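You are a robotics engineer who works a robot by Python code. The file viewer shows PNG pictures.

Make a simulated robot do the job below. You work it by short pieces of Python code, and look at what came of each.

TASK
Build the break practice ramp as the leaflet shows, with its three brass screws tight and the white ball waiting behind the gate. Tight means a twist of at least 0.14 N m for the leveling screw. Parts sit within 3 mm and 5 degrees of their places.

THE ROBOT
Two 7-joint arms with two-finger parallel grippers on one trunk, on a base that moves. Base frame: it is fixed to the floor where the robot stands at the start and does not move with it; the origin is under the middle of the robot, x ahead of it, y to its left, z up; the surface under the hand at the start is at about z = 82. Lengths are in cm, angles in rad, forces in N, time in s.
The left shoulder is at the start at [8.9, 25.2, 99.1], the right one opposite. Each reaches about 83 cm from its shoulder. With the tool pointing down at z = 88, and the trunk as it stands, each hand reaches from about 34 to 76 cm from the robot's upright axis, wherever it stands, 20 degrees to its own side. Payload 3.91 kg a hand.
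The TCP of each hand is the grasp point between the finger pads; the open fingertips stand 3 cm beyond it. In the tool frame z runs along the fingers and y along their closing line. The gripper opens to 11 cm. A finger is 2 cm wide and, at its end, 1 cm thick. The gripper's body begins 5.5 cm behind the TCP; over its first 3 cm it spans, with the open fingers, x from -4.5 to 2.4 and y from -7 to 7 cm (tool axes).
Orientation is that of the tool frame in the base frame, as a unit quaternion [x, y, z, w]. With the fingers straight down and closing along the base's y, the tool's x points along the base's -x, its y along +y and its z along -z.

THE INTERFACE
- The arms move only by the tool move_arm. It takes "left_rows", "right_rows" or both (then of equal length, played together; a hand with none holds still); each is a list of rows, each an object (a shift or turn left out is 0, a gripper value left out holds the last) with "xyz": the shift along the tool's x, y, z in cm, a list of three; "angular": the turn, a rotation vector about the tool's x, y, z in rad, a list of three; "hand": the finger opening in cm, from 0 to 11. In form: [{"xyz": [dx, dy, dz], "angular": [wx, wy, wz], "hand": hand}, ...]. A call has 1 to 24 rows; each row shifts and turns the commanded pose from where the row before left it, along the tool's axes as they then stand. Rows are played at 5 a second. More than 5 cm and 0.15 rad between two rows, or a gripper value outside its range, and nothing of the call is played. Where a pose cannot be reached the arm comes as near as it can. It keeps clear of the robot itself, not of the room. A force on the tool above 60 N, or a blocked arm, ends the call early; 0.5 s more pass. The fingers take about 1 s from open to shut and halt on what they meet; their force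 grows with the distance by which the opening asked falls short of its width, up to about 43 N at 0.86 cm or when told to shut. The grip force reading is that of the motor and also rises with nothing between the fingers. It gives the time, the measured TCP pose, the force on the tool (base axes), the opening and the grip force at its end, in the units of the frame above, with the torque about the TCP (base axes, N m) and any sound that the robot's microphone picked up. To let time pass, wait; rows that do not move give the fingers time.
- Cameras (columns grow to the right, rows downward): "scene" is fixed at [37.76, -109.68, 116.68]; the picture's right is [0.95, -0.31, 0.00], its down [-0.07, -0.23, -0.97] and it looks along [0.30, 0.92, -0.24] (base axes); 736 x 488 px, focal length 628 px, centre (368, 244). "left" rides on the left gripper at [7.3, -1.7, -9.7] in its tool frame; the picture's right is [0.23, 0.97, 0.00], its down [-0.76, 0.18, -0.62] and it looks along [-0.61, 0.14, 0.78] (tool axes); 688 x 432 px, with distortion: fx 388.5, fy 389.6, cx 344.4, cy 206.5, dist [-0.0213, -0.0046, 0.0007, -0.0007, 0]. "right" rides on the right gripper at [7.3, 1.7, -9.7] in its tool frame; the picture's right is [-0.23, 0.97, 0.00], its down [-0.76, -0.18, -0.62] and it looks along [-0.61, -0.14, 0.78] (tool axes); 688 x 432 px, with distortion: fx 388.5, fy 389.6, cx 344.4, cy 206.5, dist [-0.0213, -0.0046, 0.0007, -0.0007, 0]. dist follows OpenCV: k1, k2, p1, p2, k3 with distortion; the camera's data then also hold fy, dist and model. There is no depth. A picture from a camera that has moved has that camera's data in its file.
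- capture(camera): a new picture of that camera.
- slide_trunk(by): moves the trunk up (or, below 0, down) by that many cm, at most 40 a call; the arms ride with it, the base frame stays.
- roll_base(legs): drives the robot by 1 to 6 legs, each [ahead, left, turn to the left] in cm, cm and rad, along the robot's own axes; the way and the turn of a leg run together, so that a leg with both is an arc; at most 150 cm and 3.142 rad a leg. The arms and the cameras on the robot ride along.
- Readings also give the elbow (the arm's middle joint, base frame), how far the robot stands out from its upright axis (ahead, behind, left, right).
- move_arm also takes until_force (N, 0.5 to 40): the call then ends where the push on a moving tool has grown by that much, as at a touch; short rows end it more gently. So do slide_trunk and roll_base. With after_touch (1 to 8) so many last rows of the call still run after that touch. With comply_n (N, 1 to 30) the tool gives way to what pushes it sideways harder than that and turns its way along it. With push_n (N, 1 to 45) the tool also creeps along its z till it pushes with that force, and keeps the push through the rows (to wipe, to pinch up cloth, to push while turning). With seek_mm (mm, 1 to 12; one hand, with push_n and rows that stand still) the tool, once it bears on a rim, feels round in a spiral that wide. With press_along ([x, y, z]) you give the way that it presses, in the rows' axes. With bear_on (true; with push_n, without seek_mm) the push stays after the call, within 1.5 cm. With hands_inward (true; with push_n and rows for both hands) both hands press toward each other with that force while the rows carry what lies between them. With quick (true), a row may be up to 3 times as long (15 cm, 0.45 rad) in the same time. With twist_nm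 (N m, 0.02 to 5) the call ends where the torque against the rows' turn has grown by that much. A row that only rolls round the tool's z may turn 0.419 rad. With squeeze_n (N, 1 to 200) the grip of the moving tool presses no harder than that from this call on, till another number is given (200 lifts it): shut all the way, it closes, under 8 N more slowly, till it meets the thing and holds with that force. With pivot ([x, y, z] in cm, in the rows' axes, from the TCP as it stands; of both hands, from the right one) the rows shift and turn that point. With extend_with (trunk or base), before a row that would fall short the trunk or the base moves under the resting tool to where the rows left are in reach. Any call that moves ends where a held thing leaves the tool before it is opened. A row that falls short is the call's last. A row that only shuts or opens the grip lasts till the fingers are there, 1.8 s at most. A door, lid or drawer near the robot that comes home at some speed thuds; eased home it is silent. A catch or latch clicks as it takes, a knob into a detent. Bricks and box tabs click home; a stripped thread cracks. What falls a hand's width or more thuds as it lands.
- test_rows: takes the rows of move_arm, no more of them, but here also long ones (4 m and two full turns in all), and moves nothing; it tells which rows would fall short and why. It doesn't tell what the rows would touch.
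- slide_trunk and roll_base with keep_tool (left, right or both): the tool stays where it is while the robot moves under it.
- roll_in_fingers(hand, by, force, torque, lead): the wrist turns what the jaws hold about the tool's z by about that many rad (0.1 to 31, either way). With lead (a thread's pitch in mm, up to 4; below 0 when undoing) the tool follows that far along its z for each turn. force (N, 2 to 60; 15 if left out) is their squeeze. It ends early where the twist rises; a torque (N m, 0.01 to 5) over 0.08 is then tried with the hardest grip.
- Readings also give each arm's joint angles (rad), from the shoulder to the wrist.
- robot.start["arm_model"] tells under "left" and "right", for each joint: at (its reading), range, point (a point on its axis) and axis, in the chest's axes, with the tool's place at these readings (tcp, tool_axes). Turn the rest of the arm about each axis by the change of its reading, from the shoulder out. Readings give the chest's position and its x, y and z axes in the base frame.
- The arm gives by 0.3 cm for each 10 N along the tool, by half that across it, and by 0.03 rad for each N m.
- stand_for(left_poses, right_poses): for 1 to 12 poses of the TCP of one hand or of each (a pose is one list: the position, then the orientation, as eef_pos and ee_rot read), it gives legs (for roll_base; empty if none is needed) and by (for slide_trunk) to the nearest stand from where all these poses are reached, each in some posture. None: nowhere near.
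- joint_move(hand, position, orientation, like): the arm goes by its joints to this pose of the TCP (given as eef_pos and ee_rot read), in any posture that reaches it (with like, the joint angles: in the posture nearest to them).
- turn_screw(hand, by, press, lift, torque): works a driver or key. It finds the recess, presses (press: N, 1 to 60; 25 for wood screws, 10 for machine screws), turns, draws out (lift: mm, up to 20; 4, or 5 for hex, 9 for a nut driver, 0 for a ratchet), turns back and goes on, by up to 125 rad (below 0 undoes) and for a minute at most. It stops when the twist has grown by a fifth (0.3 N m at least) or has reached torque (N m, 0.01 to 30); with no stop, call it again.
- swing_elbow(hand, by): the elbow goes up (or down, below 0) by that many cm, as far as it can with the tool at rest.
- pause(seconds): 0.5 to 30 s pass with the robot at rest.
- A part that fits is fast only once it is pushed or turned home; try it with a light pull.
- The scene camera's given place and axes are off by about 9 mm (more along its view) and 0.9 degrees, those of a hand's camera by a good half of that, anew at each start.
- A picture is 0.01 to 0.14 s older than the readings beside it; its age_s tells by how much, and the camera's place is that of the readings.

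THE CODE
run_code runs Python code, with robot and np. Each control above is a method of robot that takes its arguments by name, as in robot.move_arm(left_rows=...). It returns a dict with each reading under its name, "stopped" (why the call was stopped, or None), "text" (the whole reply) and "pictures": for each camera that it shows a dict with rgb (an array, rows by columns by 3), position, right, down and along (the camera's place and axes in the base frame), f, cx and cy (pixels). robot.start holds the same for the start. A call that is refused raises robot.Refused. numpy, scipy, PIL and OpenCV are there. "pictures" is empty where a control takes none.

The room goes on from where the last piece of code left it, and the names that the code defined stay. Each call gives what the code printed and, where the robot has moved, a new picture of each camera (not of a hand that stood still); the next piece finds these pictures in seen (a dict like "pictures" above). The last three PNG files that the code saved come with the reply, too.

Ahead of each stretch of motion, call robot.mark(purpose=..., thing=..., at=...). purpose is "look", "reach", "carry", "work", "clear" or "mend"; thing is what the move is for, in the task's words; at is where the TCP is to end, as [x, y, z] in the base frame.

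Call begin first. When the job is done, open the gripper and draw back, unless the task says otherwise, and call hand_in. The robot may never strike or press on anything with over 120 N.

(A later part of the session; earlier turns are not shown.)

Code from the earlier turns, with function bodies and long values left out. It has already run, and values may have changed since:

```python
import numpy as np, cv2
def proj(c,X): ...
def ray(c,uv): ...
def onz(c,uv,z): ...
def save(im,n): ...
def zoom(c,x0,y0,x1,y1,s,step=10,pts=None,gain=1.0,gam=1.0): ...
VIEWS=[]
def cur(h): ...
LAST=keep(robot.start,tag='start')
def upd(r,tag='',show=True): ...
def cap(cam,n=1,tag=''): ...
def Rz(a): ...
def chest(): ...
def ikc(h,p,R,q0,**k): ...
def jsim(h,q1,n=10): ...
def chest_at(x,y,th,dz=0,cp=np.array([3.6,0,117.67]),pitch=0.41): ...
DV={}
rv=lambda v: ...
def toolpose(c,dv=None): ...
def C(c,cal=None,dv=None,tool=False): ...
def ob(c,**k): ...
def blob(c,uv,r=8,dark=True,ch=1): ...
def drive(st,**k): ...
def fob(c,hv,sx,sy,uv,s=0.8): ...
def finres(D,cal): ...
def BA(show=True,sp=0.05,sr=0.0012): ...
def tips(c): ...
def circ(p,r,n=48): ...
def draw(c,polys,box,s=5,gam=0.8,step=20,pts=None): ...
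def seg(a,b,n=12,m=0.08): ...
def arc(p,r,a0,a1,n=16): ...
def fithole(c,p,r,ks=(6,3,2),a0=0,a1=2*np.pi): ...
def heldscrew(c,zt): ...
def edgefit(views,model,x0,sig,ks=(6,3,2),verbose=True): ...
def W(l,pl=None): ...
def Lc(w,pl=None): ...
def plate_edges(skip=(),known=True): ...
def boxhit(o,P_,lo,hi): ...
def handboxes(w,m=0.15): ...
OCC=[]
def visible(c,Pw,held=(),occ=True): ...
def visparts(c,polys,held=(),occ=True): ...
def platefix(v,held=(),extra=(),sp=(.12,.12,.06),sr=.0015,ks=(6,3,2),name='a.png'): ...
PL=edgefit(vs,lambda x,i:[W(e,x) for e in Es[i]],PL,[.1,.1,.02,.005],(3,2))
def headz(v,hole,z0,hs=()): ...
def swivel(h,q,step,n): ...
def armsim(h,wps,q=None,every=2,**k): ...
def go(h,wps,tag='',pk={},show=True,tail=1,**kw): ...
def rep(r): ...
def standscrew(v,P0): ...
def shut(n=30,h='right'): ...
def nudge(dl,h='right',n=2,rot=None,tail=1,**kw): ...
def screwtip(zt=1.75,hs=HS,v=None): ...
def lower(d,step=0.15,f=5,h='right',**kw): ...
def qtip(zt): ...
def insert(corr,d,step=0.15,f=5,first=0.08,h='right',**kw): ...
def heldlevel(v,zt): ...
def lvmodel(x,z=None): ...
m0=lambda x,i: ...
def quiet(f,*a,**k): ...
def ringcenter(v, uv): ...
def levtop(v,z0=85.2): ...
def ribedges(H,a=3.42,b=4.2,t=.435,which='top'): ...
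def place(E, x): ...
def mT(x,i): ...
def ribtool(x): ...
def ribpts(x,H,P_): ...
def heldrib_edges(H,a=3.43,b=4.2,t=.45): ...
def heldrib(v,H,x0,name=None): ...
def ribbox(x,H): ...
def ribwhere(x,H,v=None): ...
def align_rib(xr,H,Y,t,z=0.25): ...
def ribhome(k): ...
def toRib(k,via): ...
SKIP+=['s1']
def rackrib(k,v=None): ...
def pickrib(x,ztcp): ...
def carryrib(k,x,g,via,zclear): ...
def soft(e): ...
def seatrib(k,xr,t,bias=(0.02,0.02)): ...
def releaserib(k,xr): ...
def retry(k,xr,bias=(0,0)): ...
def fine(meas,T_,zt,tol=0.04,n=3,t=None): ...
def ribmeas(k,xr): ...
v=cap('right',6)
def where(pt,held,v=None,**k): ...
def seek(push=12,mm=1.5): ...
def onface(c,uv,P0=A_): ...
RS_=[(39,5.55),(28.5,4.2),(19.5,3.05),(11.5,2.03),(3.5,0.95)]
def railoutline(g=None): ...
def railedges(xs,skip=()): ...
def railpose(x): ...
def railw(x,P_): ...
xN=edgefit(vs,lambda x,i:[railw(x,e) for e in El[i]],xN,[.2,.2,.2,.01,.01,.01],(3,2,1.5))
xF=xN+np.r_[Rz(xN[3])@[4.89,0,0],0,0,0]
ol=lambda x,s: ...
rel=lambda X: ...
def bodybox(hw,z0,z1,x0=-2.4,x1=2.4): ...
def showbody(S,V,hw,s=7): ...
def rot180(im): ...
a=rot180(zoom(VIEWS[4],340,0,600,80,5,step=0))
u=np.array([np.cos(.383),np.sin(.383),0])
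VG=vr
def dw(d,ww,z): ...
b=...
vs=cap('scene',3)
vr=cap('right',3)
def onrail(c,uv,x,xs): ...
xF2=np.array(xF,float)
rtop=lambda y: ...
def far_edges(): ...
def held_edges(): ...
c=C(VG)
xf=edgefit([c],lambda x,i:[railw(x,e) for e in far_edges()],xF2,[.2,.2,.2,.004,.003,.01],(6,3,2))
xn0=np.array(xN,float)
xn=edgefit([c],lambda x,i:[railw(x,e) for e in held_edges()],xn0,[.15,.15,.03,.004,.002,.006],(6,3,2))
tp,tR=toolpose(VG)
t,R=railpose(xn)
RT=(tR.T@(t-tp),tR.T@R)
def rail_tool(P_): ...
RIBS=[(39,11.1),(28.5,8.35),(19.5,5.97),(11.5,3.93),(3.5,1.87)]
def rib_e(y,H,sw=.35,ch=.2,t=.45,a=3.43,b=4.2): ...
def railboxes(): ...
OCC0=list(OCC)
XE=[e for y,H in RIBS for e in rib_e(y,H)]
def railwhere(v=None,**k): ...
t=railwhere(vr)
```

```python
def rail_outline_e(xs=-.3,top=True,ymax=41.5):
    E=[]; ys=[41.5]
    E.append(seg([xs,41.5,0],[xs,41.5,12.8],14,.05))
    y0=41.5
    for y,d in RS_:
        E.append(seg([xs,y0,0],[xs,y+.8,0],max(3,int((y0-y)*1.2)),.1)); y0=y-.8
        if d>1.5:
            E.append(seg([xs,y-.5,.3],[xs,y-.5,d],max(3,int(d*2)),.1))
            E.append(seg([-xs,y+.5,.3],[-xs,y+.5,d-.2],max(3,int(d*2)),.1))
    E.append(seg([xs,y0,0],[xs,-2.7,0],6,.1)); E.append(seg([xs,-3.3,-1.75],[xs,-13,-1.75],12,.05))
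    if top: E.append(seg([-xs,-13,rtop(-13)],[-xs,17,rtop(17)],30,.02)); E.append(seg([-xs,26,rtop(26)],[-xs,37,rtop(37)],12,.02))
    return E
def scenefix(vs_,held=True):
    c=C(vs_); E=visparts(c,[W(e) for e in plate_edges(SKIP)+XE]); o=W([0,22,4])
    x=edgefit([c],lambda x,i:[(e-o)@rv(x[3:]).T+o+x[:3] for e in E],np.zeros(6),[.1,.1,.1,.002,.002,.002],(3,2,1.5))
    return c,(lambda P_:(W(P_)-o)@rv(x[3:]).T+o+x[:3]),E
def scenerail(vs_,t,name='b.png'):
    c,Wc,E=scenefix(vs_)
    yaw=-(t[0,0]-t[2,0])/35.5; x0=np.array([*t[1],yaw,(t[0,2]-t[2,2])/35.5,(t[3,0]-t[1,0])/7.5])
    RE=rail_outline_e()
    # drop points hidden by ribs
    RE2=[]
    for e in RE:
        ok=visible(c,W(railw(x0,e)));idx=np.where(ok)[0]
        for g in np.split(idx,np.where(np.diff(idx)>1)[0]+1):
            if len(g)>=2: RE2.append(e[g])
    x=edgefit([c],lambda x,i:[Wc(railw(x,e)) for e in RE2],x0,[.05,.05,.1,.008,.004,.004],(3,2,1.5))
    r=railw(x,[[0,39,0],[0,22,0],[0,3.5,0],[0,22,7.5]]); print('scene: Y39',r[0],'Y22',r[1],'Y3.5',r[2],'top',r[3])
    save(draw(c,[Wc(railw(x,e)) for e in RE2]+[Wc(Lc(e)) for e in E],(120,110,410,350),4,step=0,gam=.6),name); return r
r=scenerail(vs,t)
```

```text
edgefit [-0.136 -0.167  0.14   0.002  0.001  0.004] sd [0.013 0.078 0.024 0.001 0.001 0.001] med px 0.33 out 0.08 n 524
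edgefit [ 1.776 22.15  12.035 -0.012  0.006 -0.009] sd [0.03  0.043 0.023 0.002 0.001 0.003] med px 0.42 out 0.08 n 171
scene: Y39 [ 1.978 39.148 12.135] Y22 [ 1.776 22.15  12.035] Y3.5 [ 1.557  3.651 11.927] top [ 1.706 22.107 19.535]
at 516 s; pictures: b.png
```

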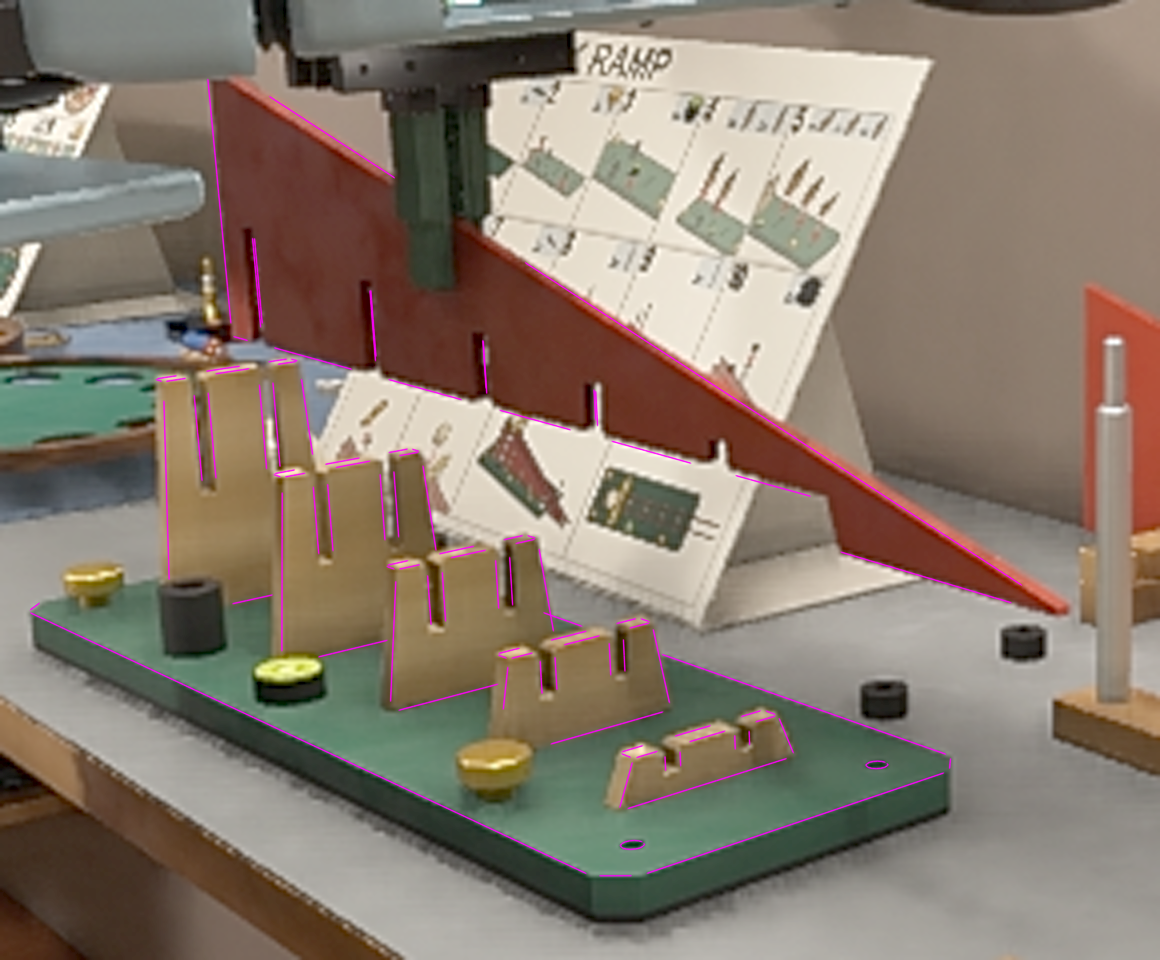

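```python
def railcorr(t,X,pitch=None,g=1.0):
    yaw=(t[0,0]-t[2,0])/35.5; roll=-(t[3,0]-t[1,0])/7.5; pit=-(t[0,2]-t[2,2])/35.5 if pitch is None else -pitch
    rot=np.array([pit,roll,yaw])*g; d=np.array([X,22,t[1,2]])-t[1]-np.cross(rot,[0,0,-RT[0][2]]); d[2]=0
    return d,rot
def raildown(d,rot,dz,step=.4,f=5,n0=2,first=.25,tail=0,**kw):
    p,R=cur('right'); M=R.T@Rz(PL[3]); rows=[]
    for i in range(n0): rows.append({'xyz':list(map(float,M@(np.array(d)-[0,0,first])/n0)),'angular':list(map(float,M@np.array(rot)/n0))})
    n=int(np.ceil((dz-first)/step)); vv=rv(M@np.array(rot)).T@M@np.array([0,0,-(dz-first)/n])
    rows+=[{'xyz':list(map(float,vv))}]*n+[{'xyz':[0,0,0]}]*tail
    return upd(robot.move_arm(right_rows=rows,until_force=f,**kw))
tm=(t+r)/2
d_,rot_=railcorr(tm,1.65); print(d_,rot_)
raildown(d_,rot_,3.3,step=.45,f=4,tail=1)
vs=cap('scene',3); t=railwhere(); r=scenerail(vs,t)
```

```text
[-0.08  -0.112  0.   ] [-0.003  0.01   0.012]
t=518.6 stopped=None
 right p=[ 50.37  -3.31 100.37] ypr=[ 2.02  -0.001  0.009] w=0.57 g=42.7 F=[-0.2, -0.4, -0.7] T=[-0.02, 0.0, -0.01]
rail at Y39 [ 1.587 38.917  8.624] Y22 [ 1.645 21.917  8.662] Y3.5 [1.709 3.417 8.703] top [ 1.671 21.934 16.162] dv [-0.031  0.073 -0.049  0.    -0.    -0.001]
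edgefit [-0.139 -0.161  0.14   0.002  0.001  0.004] sd [0.013 0.078 0.024 0.001 0.001 0.001] med px 0.34 out 0.10 n 496
edgefit [ 1.59  21.944  8.544  0.004  0.005  0.003] sd [0.03  0.043 0.025 0.002 0.001 0.004] med px 0.42 out 0.11 n 166
scene: Y39 [ 1.526 38.943  8.624] Y22 [ 1.59  21.944  8.544] Y3.5 [1.659 3.444 8.458] top [ 1.614 21.909 16.044]
at 519 s; pictures: scene, right, a.png, b.png
```

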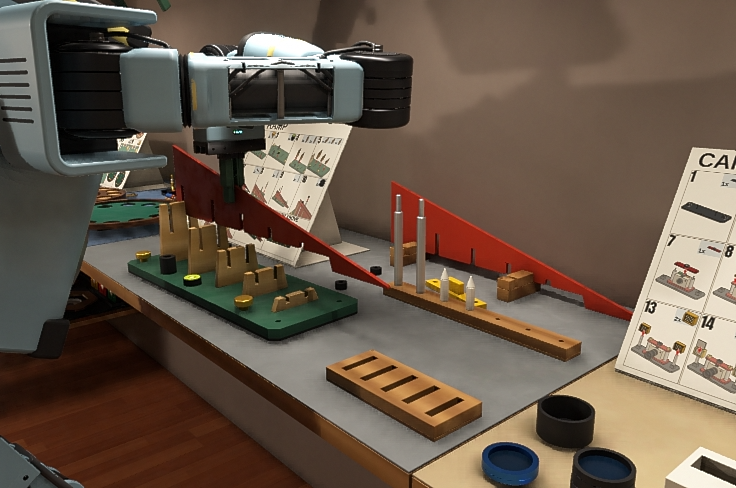

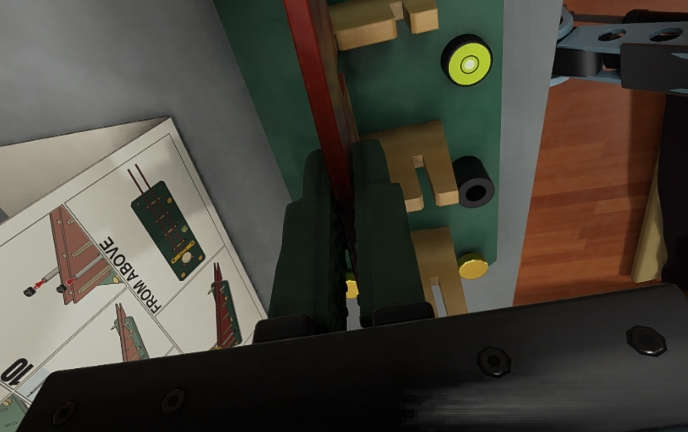

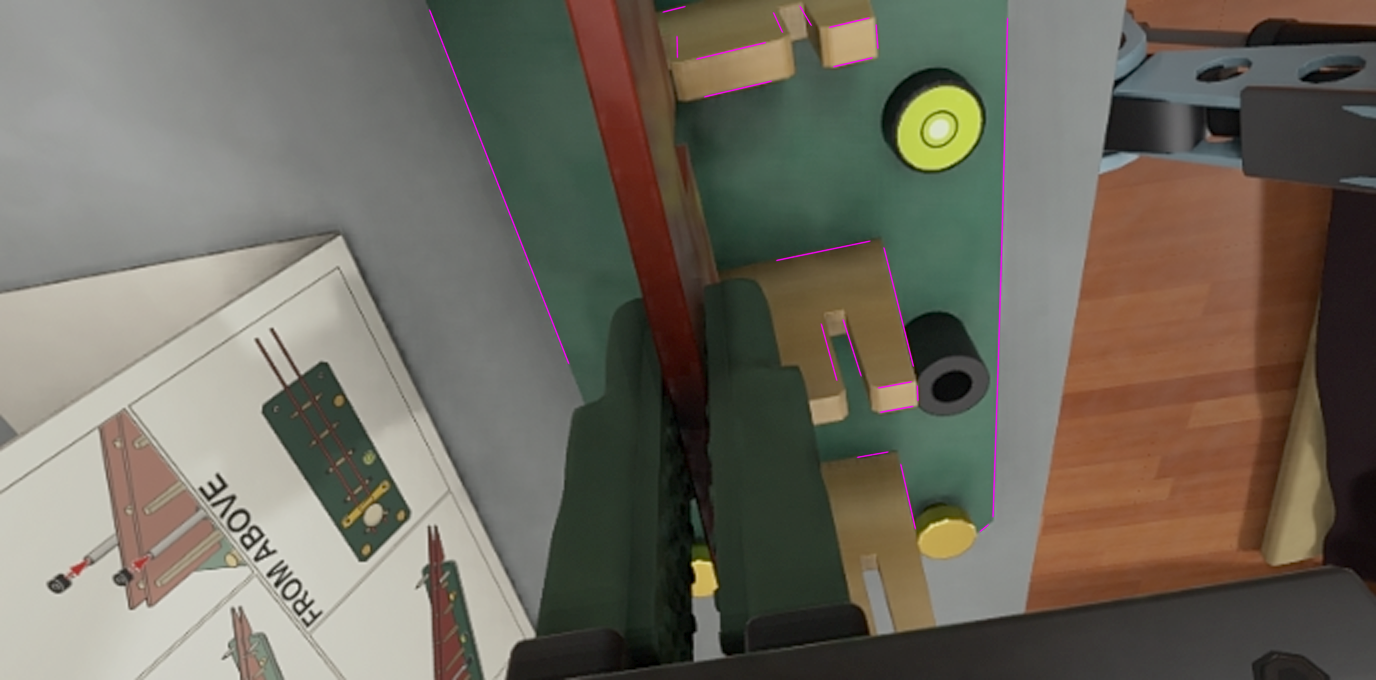

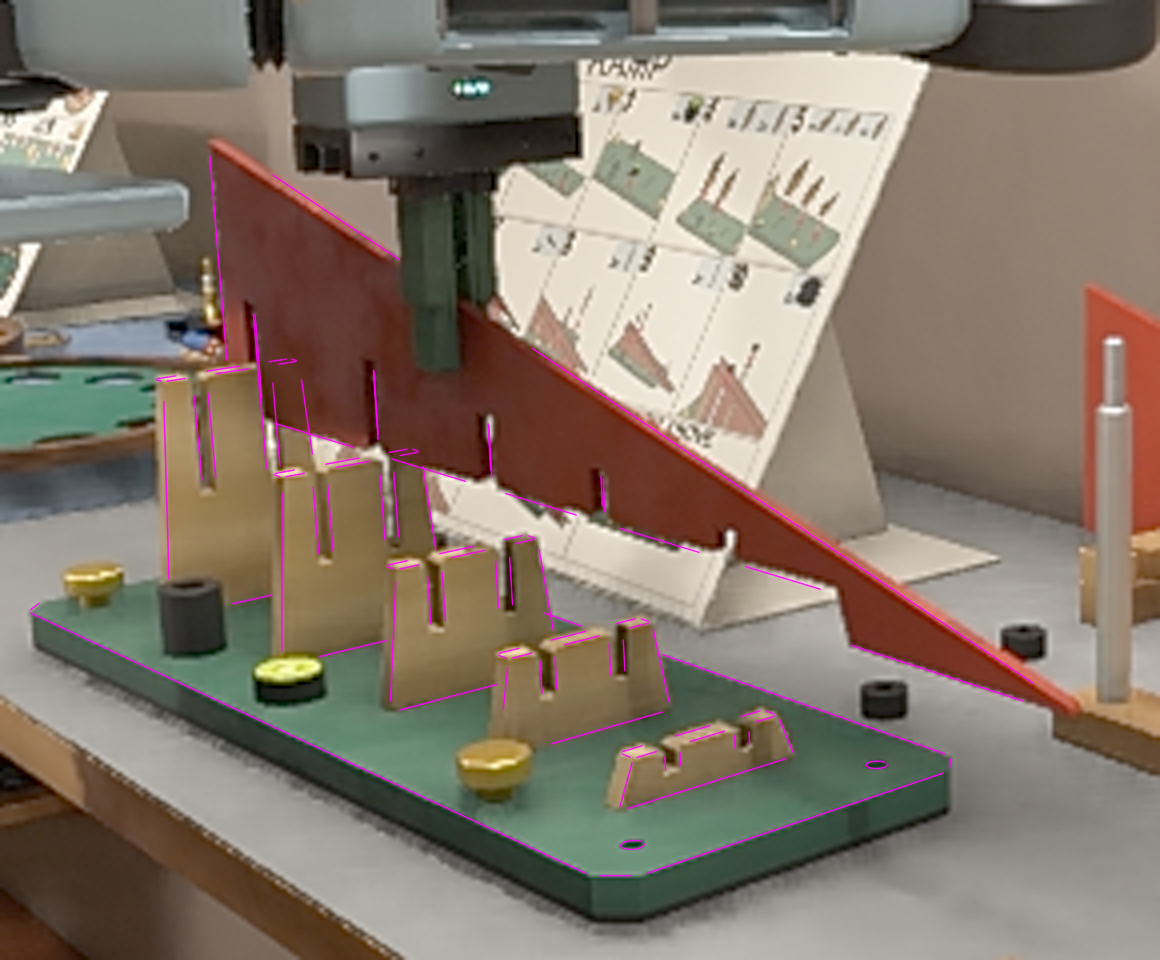

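```python
c=C(vs); print([Lc(onz(c,uv,83.7)).round(1) for uv in [(326.5,367),(372,350),(481,402),(436,424)]])
tm=(t+r)/2
d_,rot_=railcorr(tm,1.65,g=.6); d_*=.7; print(d_,rot_)
raildown(d_,rot_,8.9,step=.4,f=7,first=.4,n0=1)
vs=cap('scene',3); t=railwhere(); r=scenerail(vs,t)
```

```text
[array([-10. , -15.8,  -0.3]), array([ -2.7, -16.1,  -0.3]), array([ -3.7, -34. ,  -0.3]), array([-10.5, -33.4,  -0.3])]
[0.012 0.053 0.   ] [-0.001 -0.002 -0.002]
t=521.3 stopped=stopped in row 11 (right hand): the force on the tool changed by as much as was asked; the commanded pose now lies on the row's line, as far along as the tool got
 right p=[50.12 -3.33 97.02] ypr=[2.02  0.006 0.001] w=0.57 g=43.0 F=[0.7, -2.2, 0.8] T=[0.08, 0.01, -0.01]
rail at Y39 [ 1.57  38.909  5.443] Y22 [ 1.64  21.909  5.367] Y3.5 [1.716 3.409 5.283] top [ 1.604 21.875 12.866] dv [ 0.183  0.01   0.005  0.    -0.001  0.   ]
edgefit [-0.175 -0.225  0.2    0.004  0.001  0.005] sd [0.013 0.08  0.025 0.001 0.001 0.001] med px 0.32 out 0.09 n 463
edgefit [ 1.577 21.932  5.263  0.004  0.011 -0.006] sd [0.03  0.043 0.032 0.002 0.002 0.004] med px 0.28 out 0.11 n 149
scene: Y39 [ 1.507 38.931  5.452] Y22 [ 1.577 21.932  5.263] Y3.5 [1.654 3.434 5.058] top [ 1.531 21.849 12.763]
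at 521 s; pictures: scene, right, a.png, b.png
```

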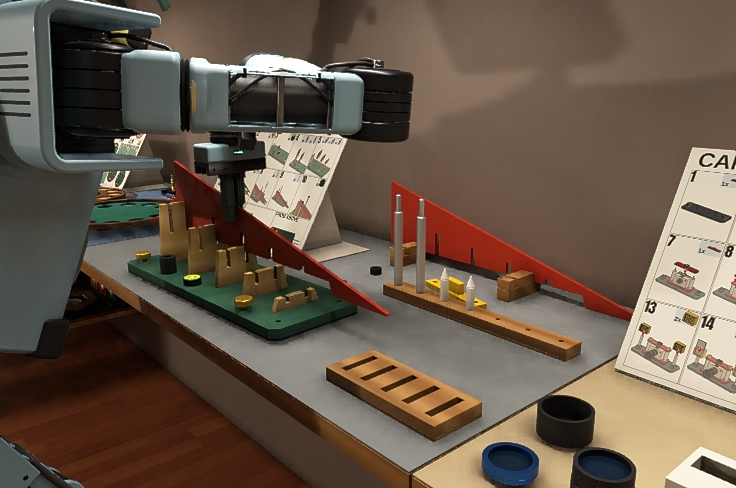

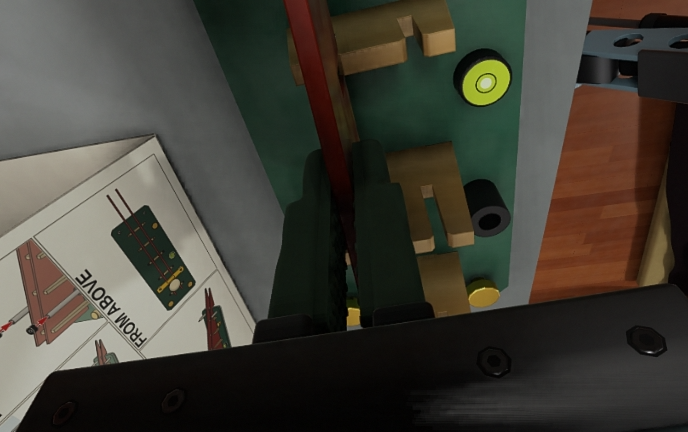

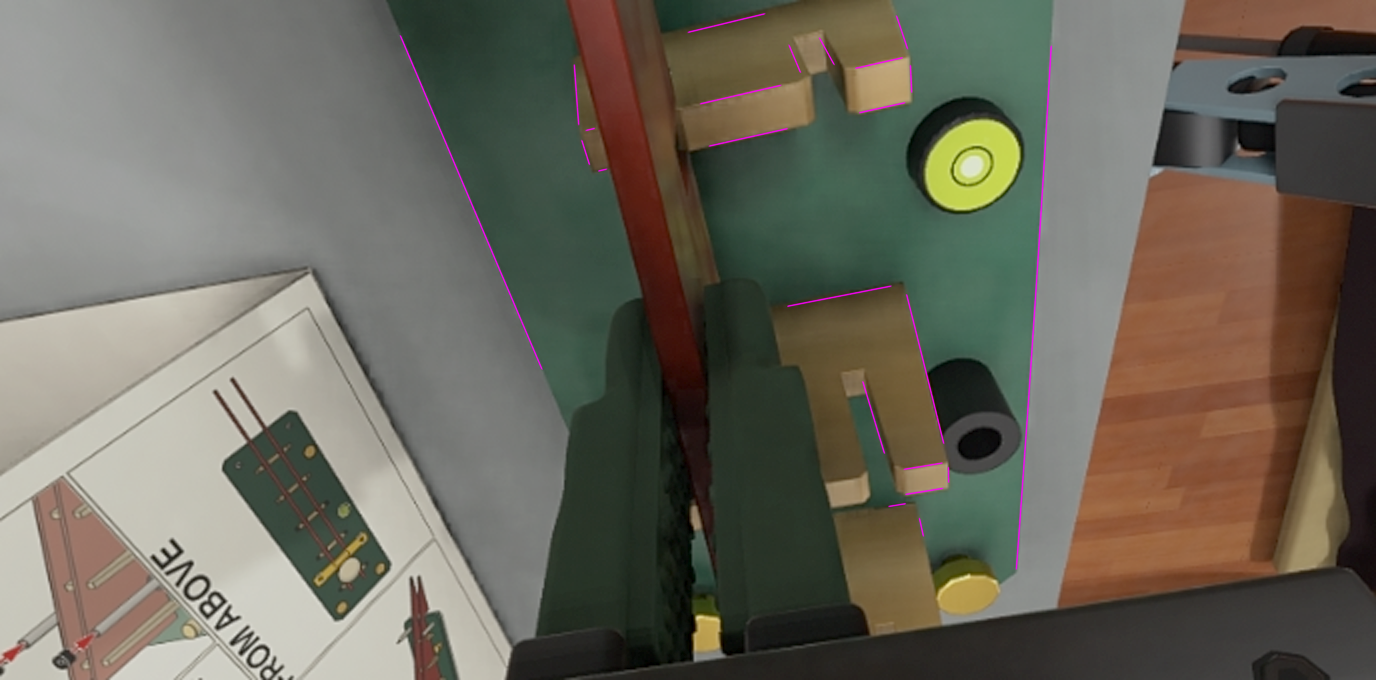

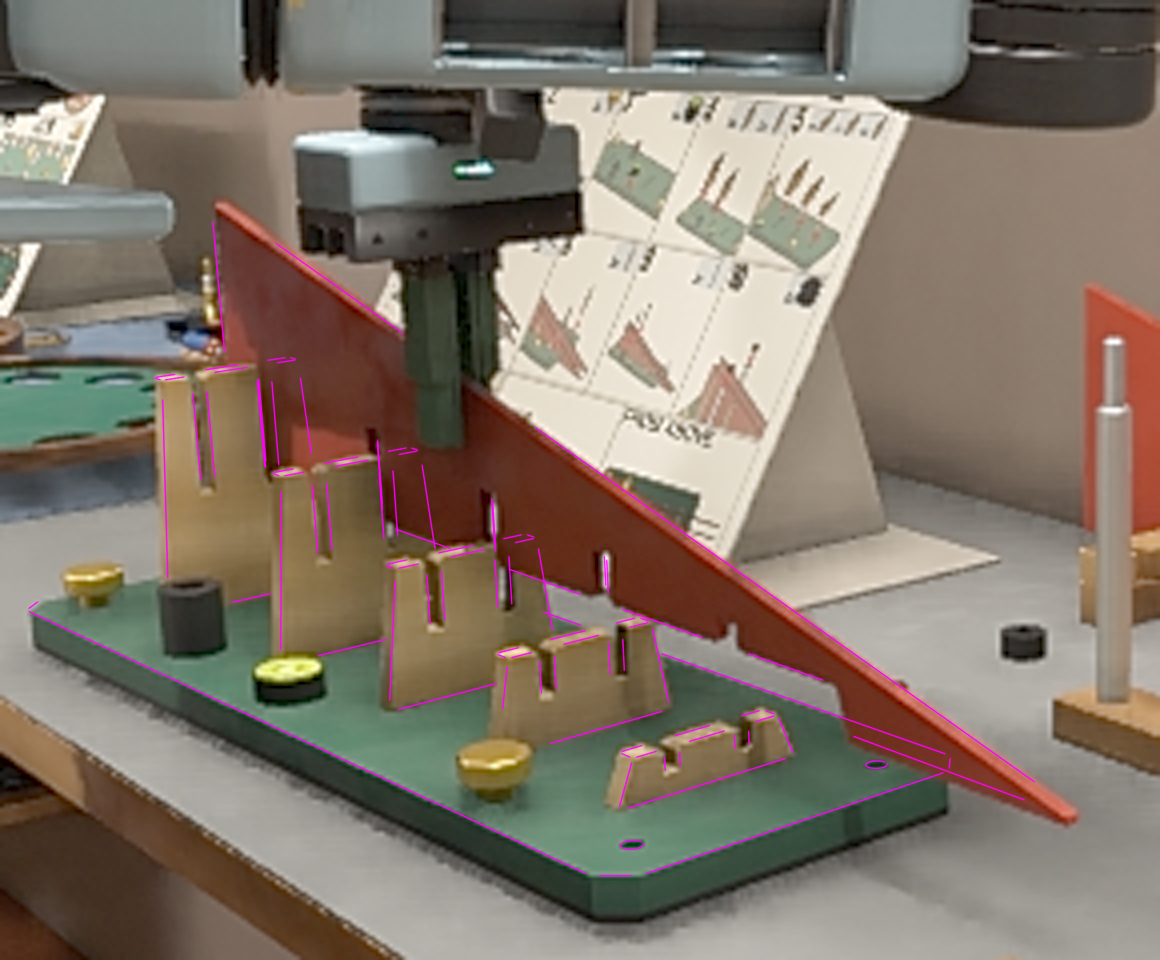

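```python
Fs=[];Ts=[]
for i in range(6):
    rr=robot.capture(camera='right'); Fs.append(rr['right_wrist_force']);Ts.append(rr['right_torque'])
print(np.array(Fs)); print('local F',Rz(-PL[3])@np.mean(Fs,0),'T',Rz(-PL[3])@np.mean(Ts,0))
sc=[v for v in VIEWS if v['cam']=='scene']
a=zoom(sc[-3],150,190,260,290,7,step=10,gam=.6); b=zoom(sc[-1],150,190,260,290,7,step=10,gam=.6)
save(np.hstack([a,b]),'a.png')
v=LAST['right']; save(draw(C(v),[W(e) for e in XE],(270,0,520,320),4,step=0,gam=.6),'b.png')
```

```text
Traceback (most recent call last):
  File "code128", line 4, in <module>
    rr=robot.capture(camera='right'); Fs.append(rr['right_wrist_force']);Ts.append(rr['right_torque'])
                                                ~~^^^^^^^^^^^^^^^^^^^^^
KeyError: 'right_wrist_force'
at 521 s; pictures: none, as the robot has not moved
```

```python
sc=[v for v in VIEWS if v['cam']=='scene']
a=zoom(sc[-3],150,190,260,290,7,step=10,gam=.6); b=zoom(sc[-1],150,190,260,290,7,step=10,gam=.6)
save(np.hstack([a,b]),'a.png')
v=LAST['right']; save(draw(C(v),[W(e) for e in XE],(270,0,520,320),4,step=0,gam=.6),'b.png')
```

```text
at 521 s; pictures: a.png, b.png
```

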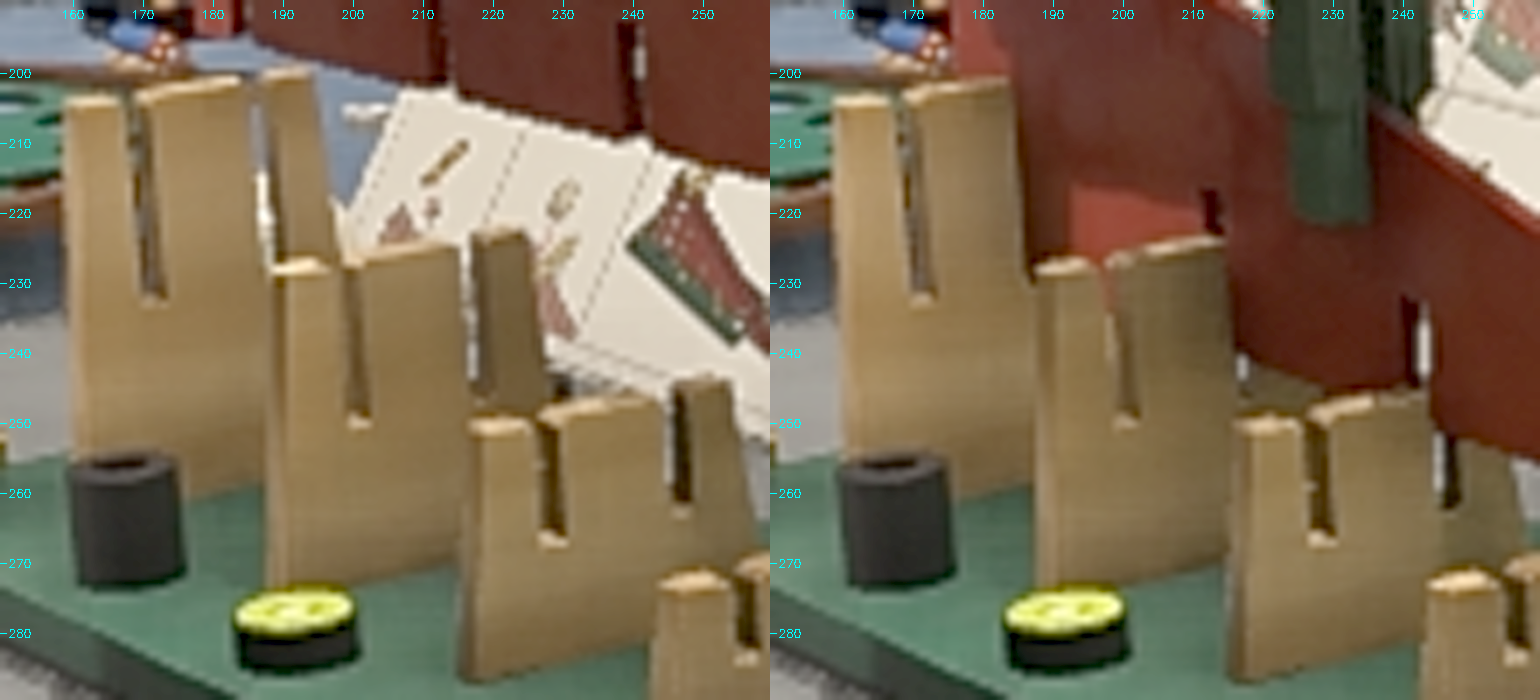

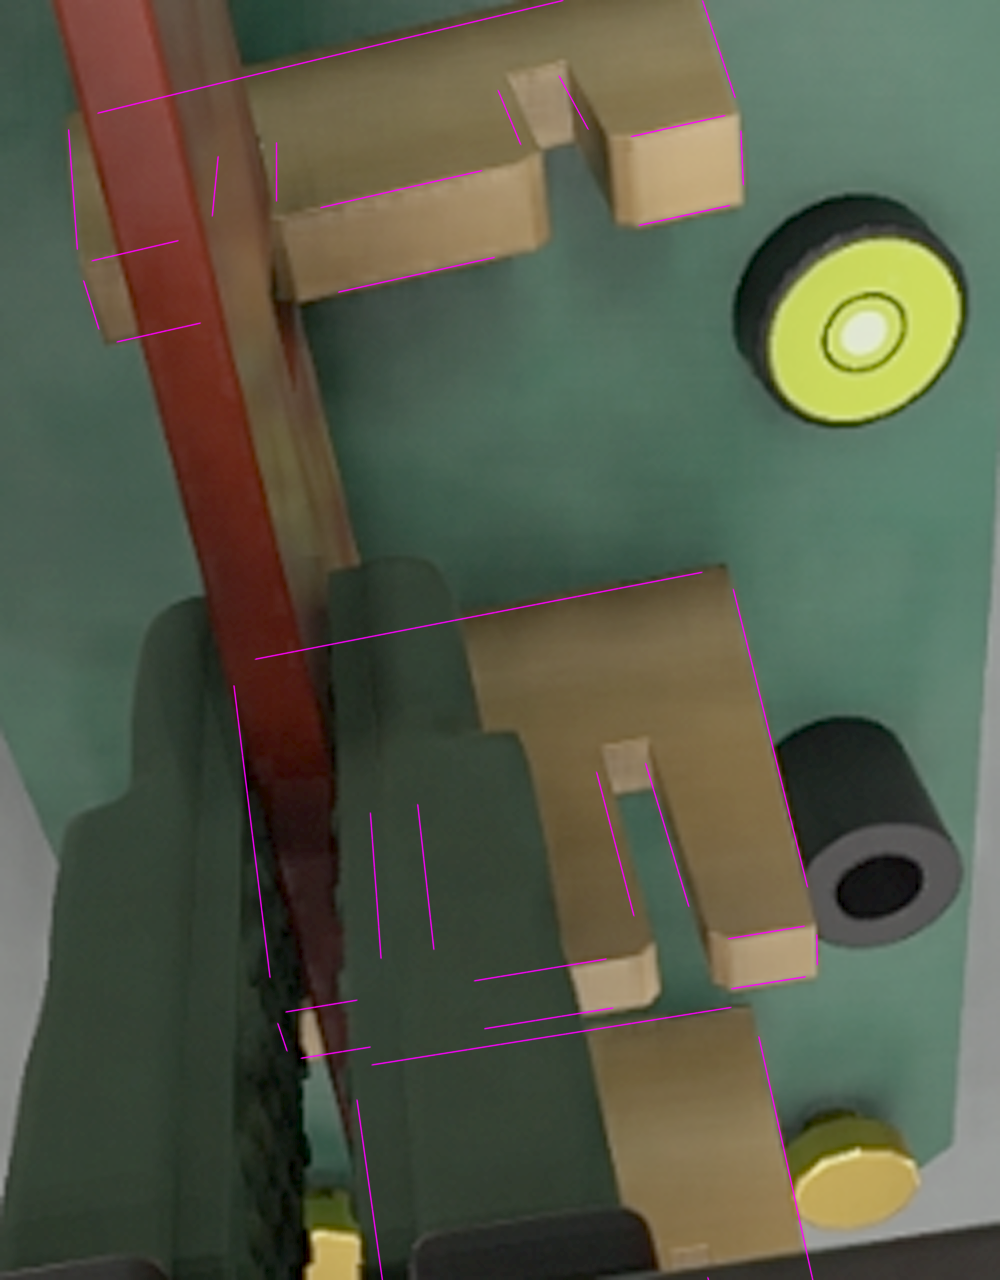

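```python
def slot_e(y,H,xc,sw,dx=0,t=.45,ch=.17,dep=None):
    dep=H/2 if dep is None else dep; E=[]
    for k in(-1,1):
        E.append(seg([dx-xc+k*sw,y-t,H-ch-.1],[dx-xc+k*sw,y-t,H-dep],10,.08))
    E.append(seg([dx-3.43,y-t,H],[dx-4.2,y-t,0],12,.05))
    return E
for vid in [v['id'] for v in VIEWS if v['cam']=='right'][-3:]:
    c=C(vid)
    for y,H in RIBS[:3]:
        E0=slot_e(y,H,1.7,.33); 
        if proj(c,W(E0[0]))[:,1].min()<2 or proj(c,W(E0[0]))[:,1].max()>300: continue
        x=edgefit([c],lambda x,i:[W(e) for e in slot_e(y,H,x[0],x[1],x[2])],[1.7,.33,0],[.2,.1,.2],(3,2),verbose=False); print(vid,y,x)
c=C(v)
for uv in [(270+505/4,73/4),(270+568/4,62/4),(270+603/4,744/4),(270+648/4,738/4)]:
    for H in (5.97,8.35): print(uv,Lc(onz(c,uv,84+H/2)).round(2),end=' | ')
    print()
# older close views of the ribs
for vid in (95,91):
    c=C(vid); print(vid,Lc(c['position']))
save(draw(C(95),[W(e) for e in XE],(520,0,688,300),5,step=20,gam=.6),'a.png')
```

```text
104 39 [1.765 0.289 0.028]
104 28.5 [1.798 0.333 0.003]
106 28.5 [1.803 0.338 0.01 ]
106 19.5 [1.75  0.278 0.022]
108 28.5 [1.758 0.291 0.005]
108 19.5 [1.771 0.304 0.005]
(396.25, 18.25) [-1.45 19.    2.98] | (396.25, 18.25) [-1.35 18.68  4.17] | 
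(412.0, 15.5) [-2.18 19.04  2.98] | (412.0, 15.5) [-2.04 18.72  4.17] | 
(420.75, 186.0) [-1.61 28.91  2.98] | (420.75, 186.0) [-1.5  27.99  4.17] | 
(432.0, 184.5) [-2.3  28.96  2.98] | (432.0, 184.5) [-2.15 28.03  4.17] | 
95 [-8.267  5.004 12.647]
91 [-8.146  4.977 12.617]
at 521 s; pictures: a.png
```

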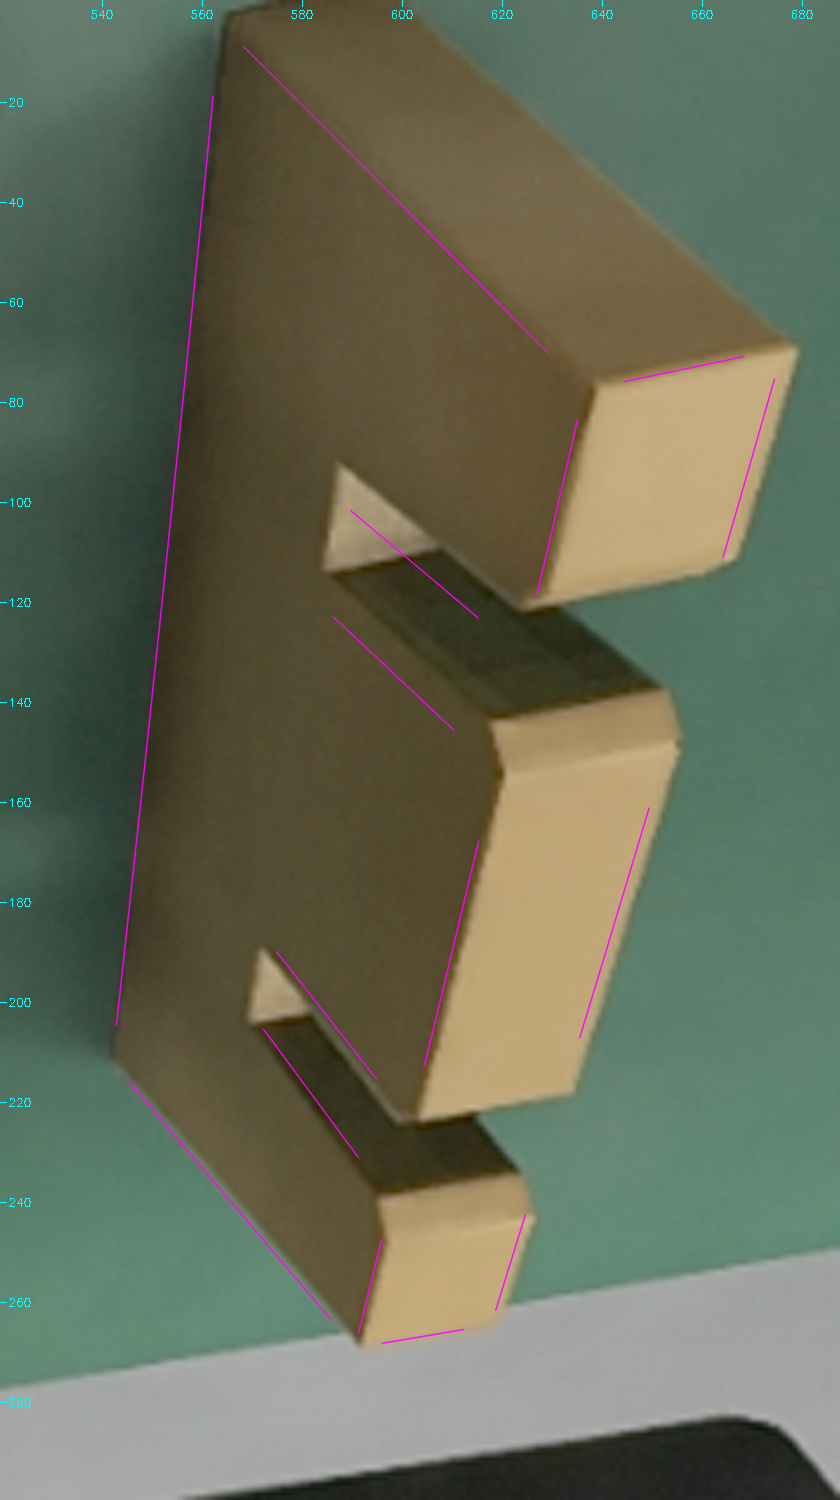

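```python
def rib_e(y,H,sw=.34,ch=.2,t=.45,a=3.43,b=4.2,xc=1.8):
    E=[]
    for x0,x1 in((-a,-xc-sw-ch),(-xc+sw+ch,xc-sw-ch),(xc+sw+ch,a)):
        for s in(-1,1): E.append(seg([x0,y+s*t,H],[x1,y+s*t,H],6,.12))
    for s in(-1,1):
        E.append(seg([s*a,y-t,H],[s*a,y+t,H],4,.2))
        E.append(seg([s*a,y-t,H],[s*b,y-t,0],max(3,int(H)),.08))
        for k in(-1,1): E.append(seg([s*xc+k*sw,y-t,H-ch],[s*xc+k*sw,y-t,H/2],max(3,int(H*.8)),.12))
    E.append(seg([-b,y-t,0],[b,y-t,0],12,.05))
    return E
XE=[e for y,H in RIBS for e in rib_e(y,H)]
t=railwhere(v)
d_,rot_=railcorr(t,1.8,g=.7); print(d_,rot_)
nudge([d_[0]*.9,d_[1]*.8,0.08],n=1,rot=rot_,tail=2)
t=railwhere()
```

```text
rail at Y39 [ 1.566 38.911  5.438] Y22 [ 1.639 21.912  5.364] Y3.5 [1.718 3.412 5.283] top [ 1.602 21.879 12.864] dv [ 0.179  0.013  0.003  0.    -0.001  0.   ]
[0.188 0.112 0.   ] [-0.003  0.003 -0.003]
t=522.0 stopped=None
 right p=[50.3  -3.18 97.25] ypr=[ 2.017 -0.005  0.011] w=0.57 g=43.5 F=[0.5, -2.0, 0.1] T=[-0.01, 0.02, 0.22]
  > right_mean force: [0.02, -1.71, -0.12]
rail at Y39 [ 1.601 38.899  5.37 ] Y22 [ 1.642 21.899  5.468] Y3.5 [1.687 3.399 5.574] top [ 1.691 21.942 12.968] dv [ 0.054 -0.039 -0.124  0.     0.001  0.001]
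at 522 s; pictures: scene, a.png
```

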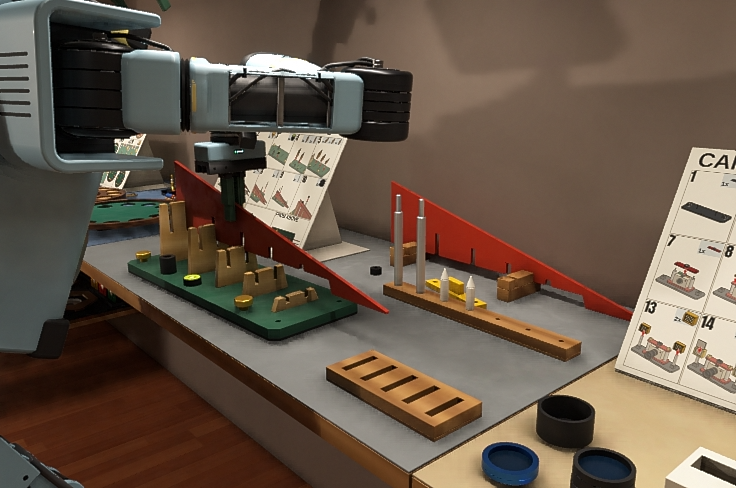

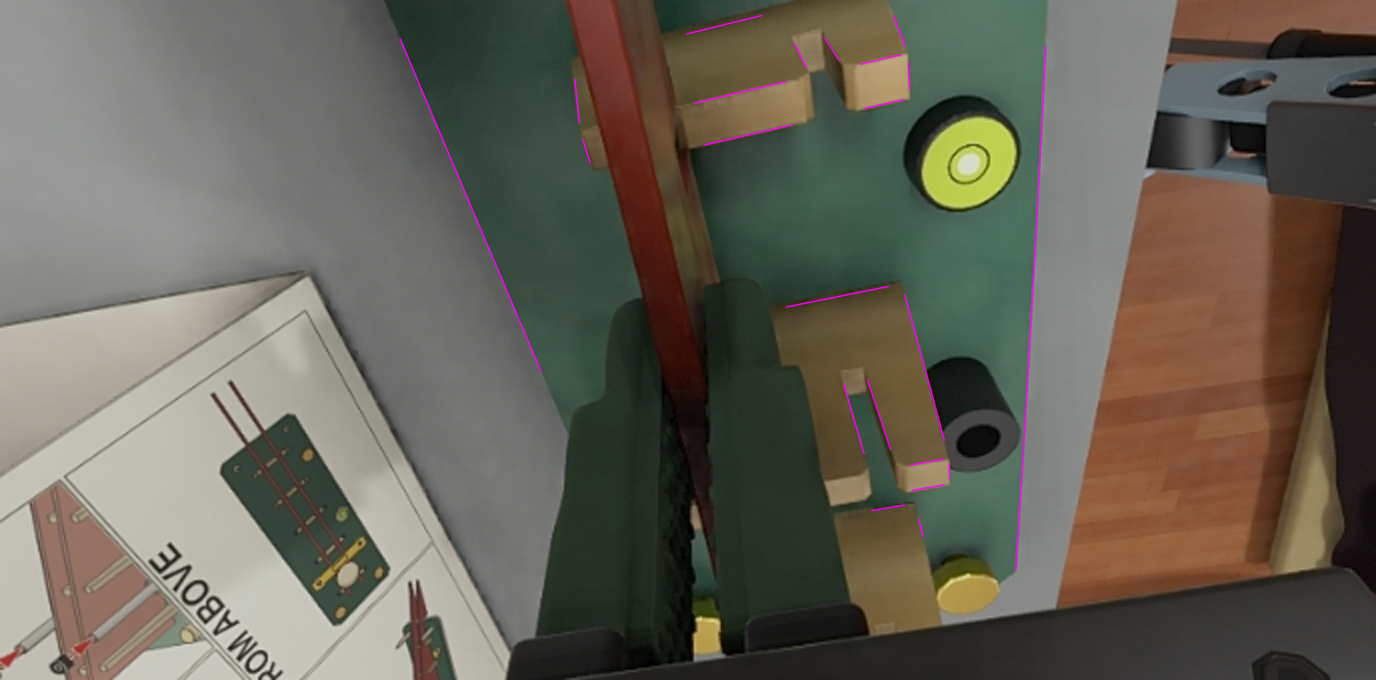

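```python
vs=cap('scene',6)
sc=[v for v in VIEWS if v['cam']=='scene']
a=zoom(sc[-4],150,190,260,290,7,step=10,gam=.6); b=zoom(sc[-1],150,190,260,290,7,step=10,gam=.6)
save(np.hstack([a,b]),'a.png')
v=cap('right',4); t=railwhere(v,name=None)
c=C(v); tp,tR=toolpose(v)
HE=[tp+rail_tool(e)@tR.T for e in held_edges()]
save(draw(c,[W(e) for e in XE]+HE,(280,0,400,110),10,step=10,gam=.55),'b.png')
save(zoom(c,280,0,400,110,10,step=10,gam=.55),'c.png')
```

```text
rail at Y39 [ 1.601 38.897  5.369] Y22 [ 1.642 21.898  5.469] Y3.5 [1.687 3.398 5.578] top [ 1.691 21.942 12.969] dv [ 0.054 -0.04  -0.123  0.     0.001  0.001]
at 522 s; pictures: a.png, b.png, c.png
```

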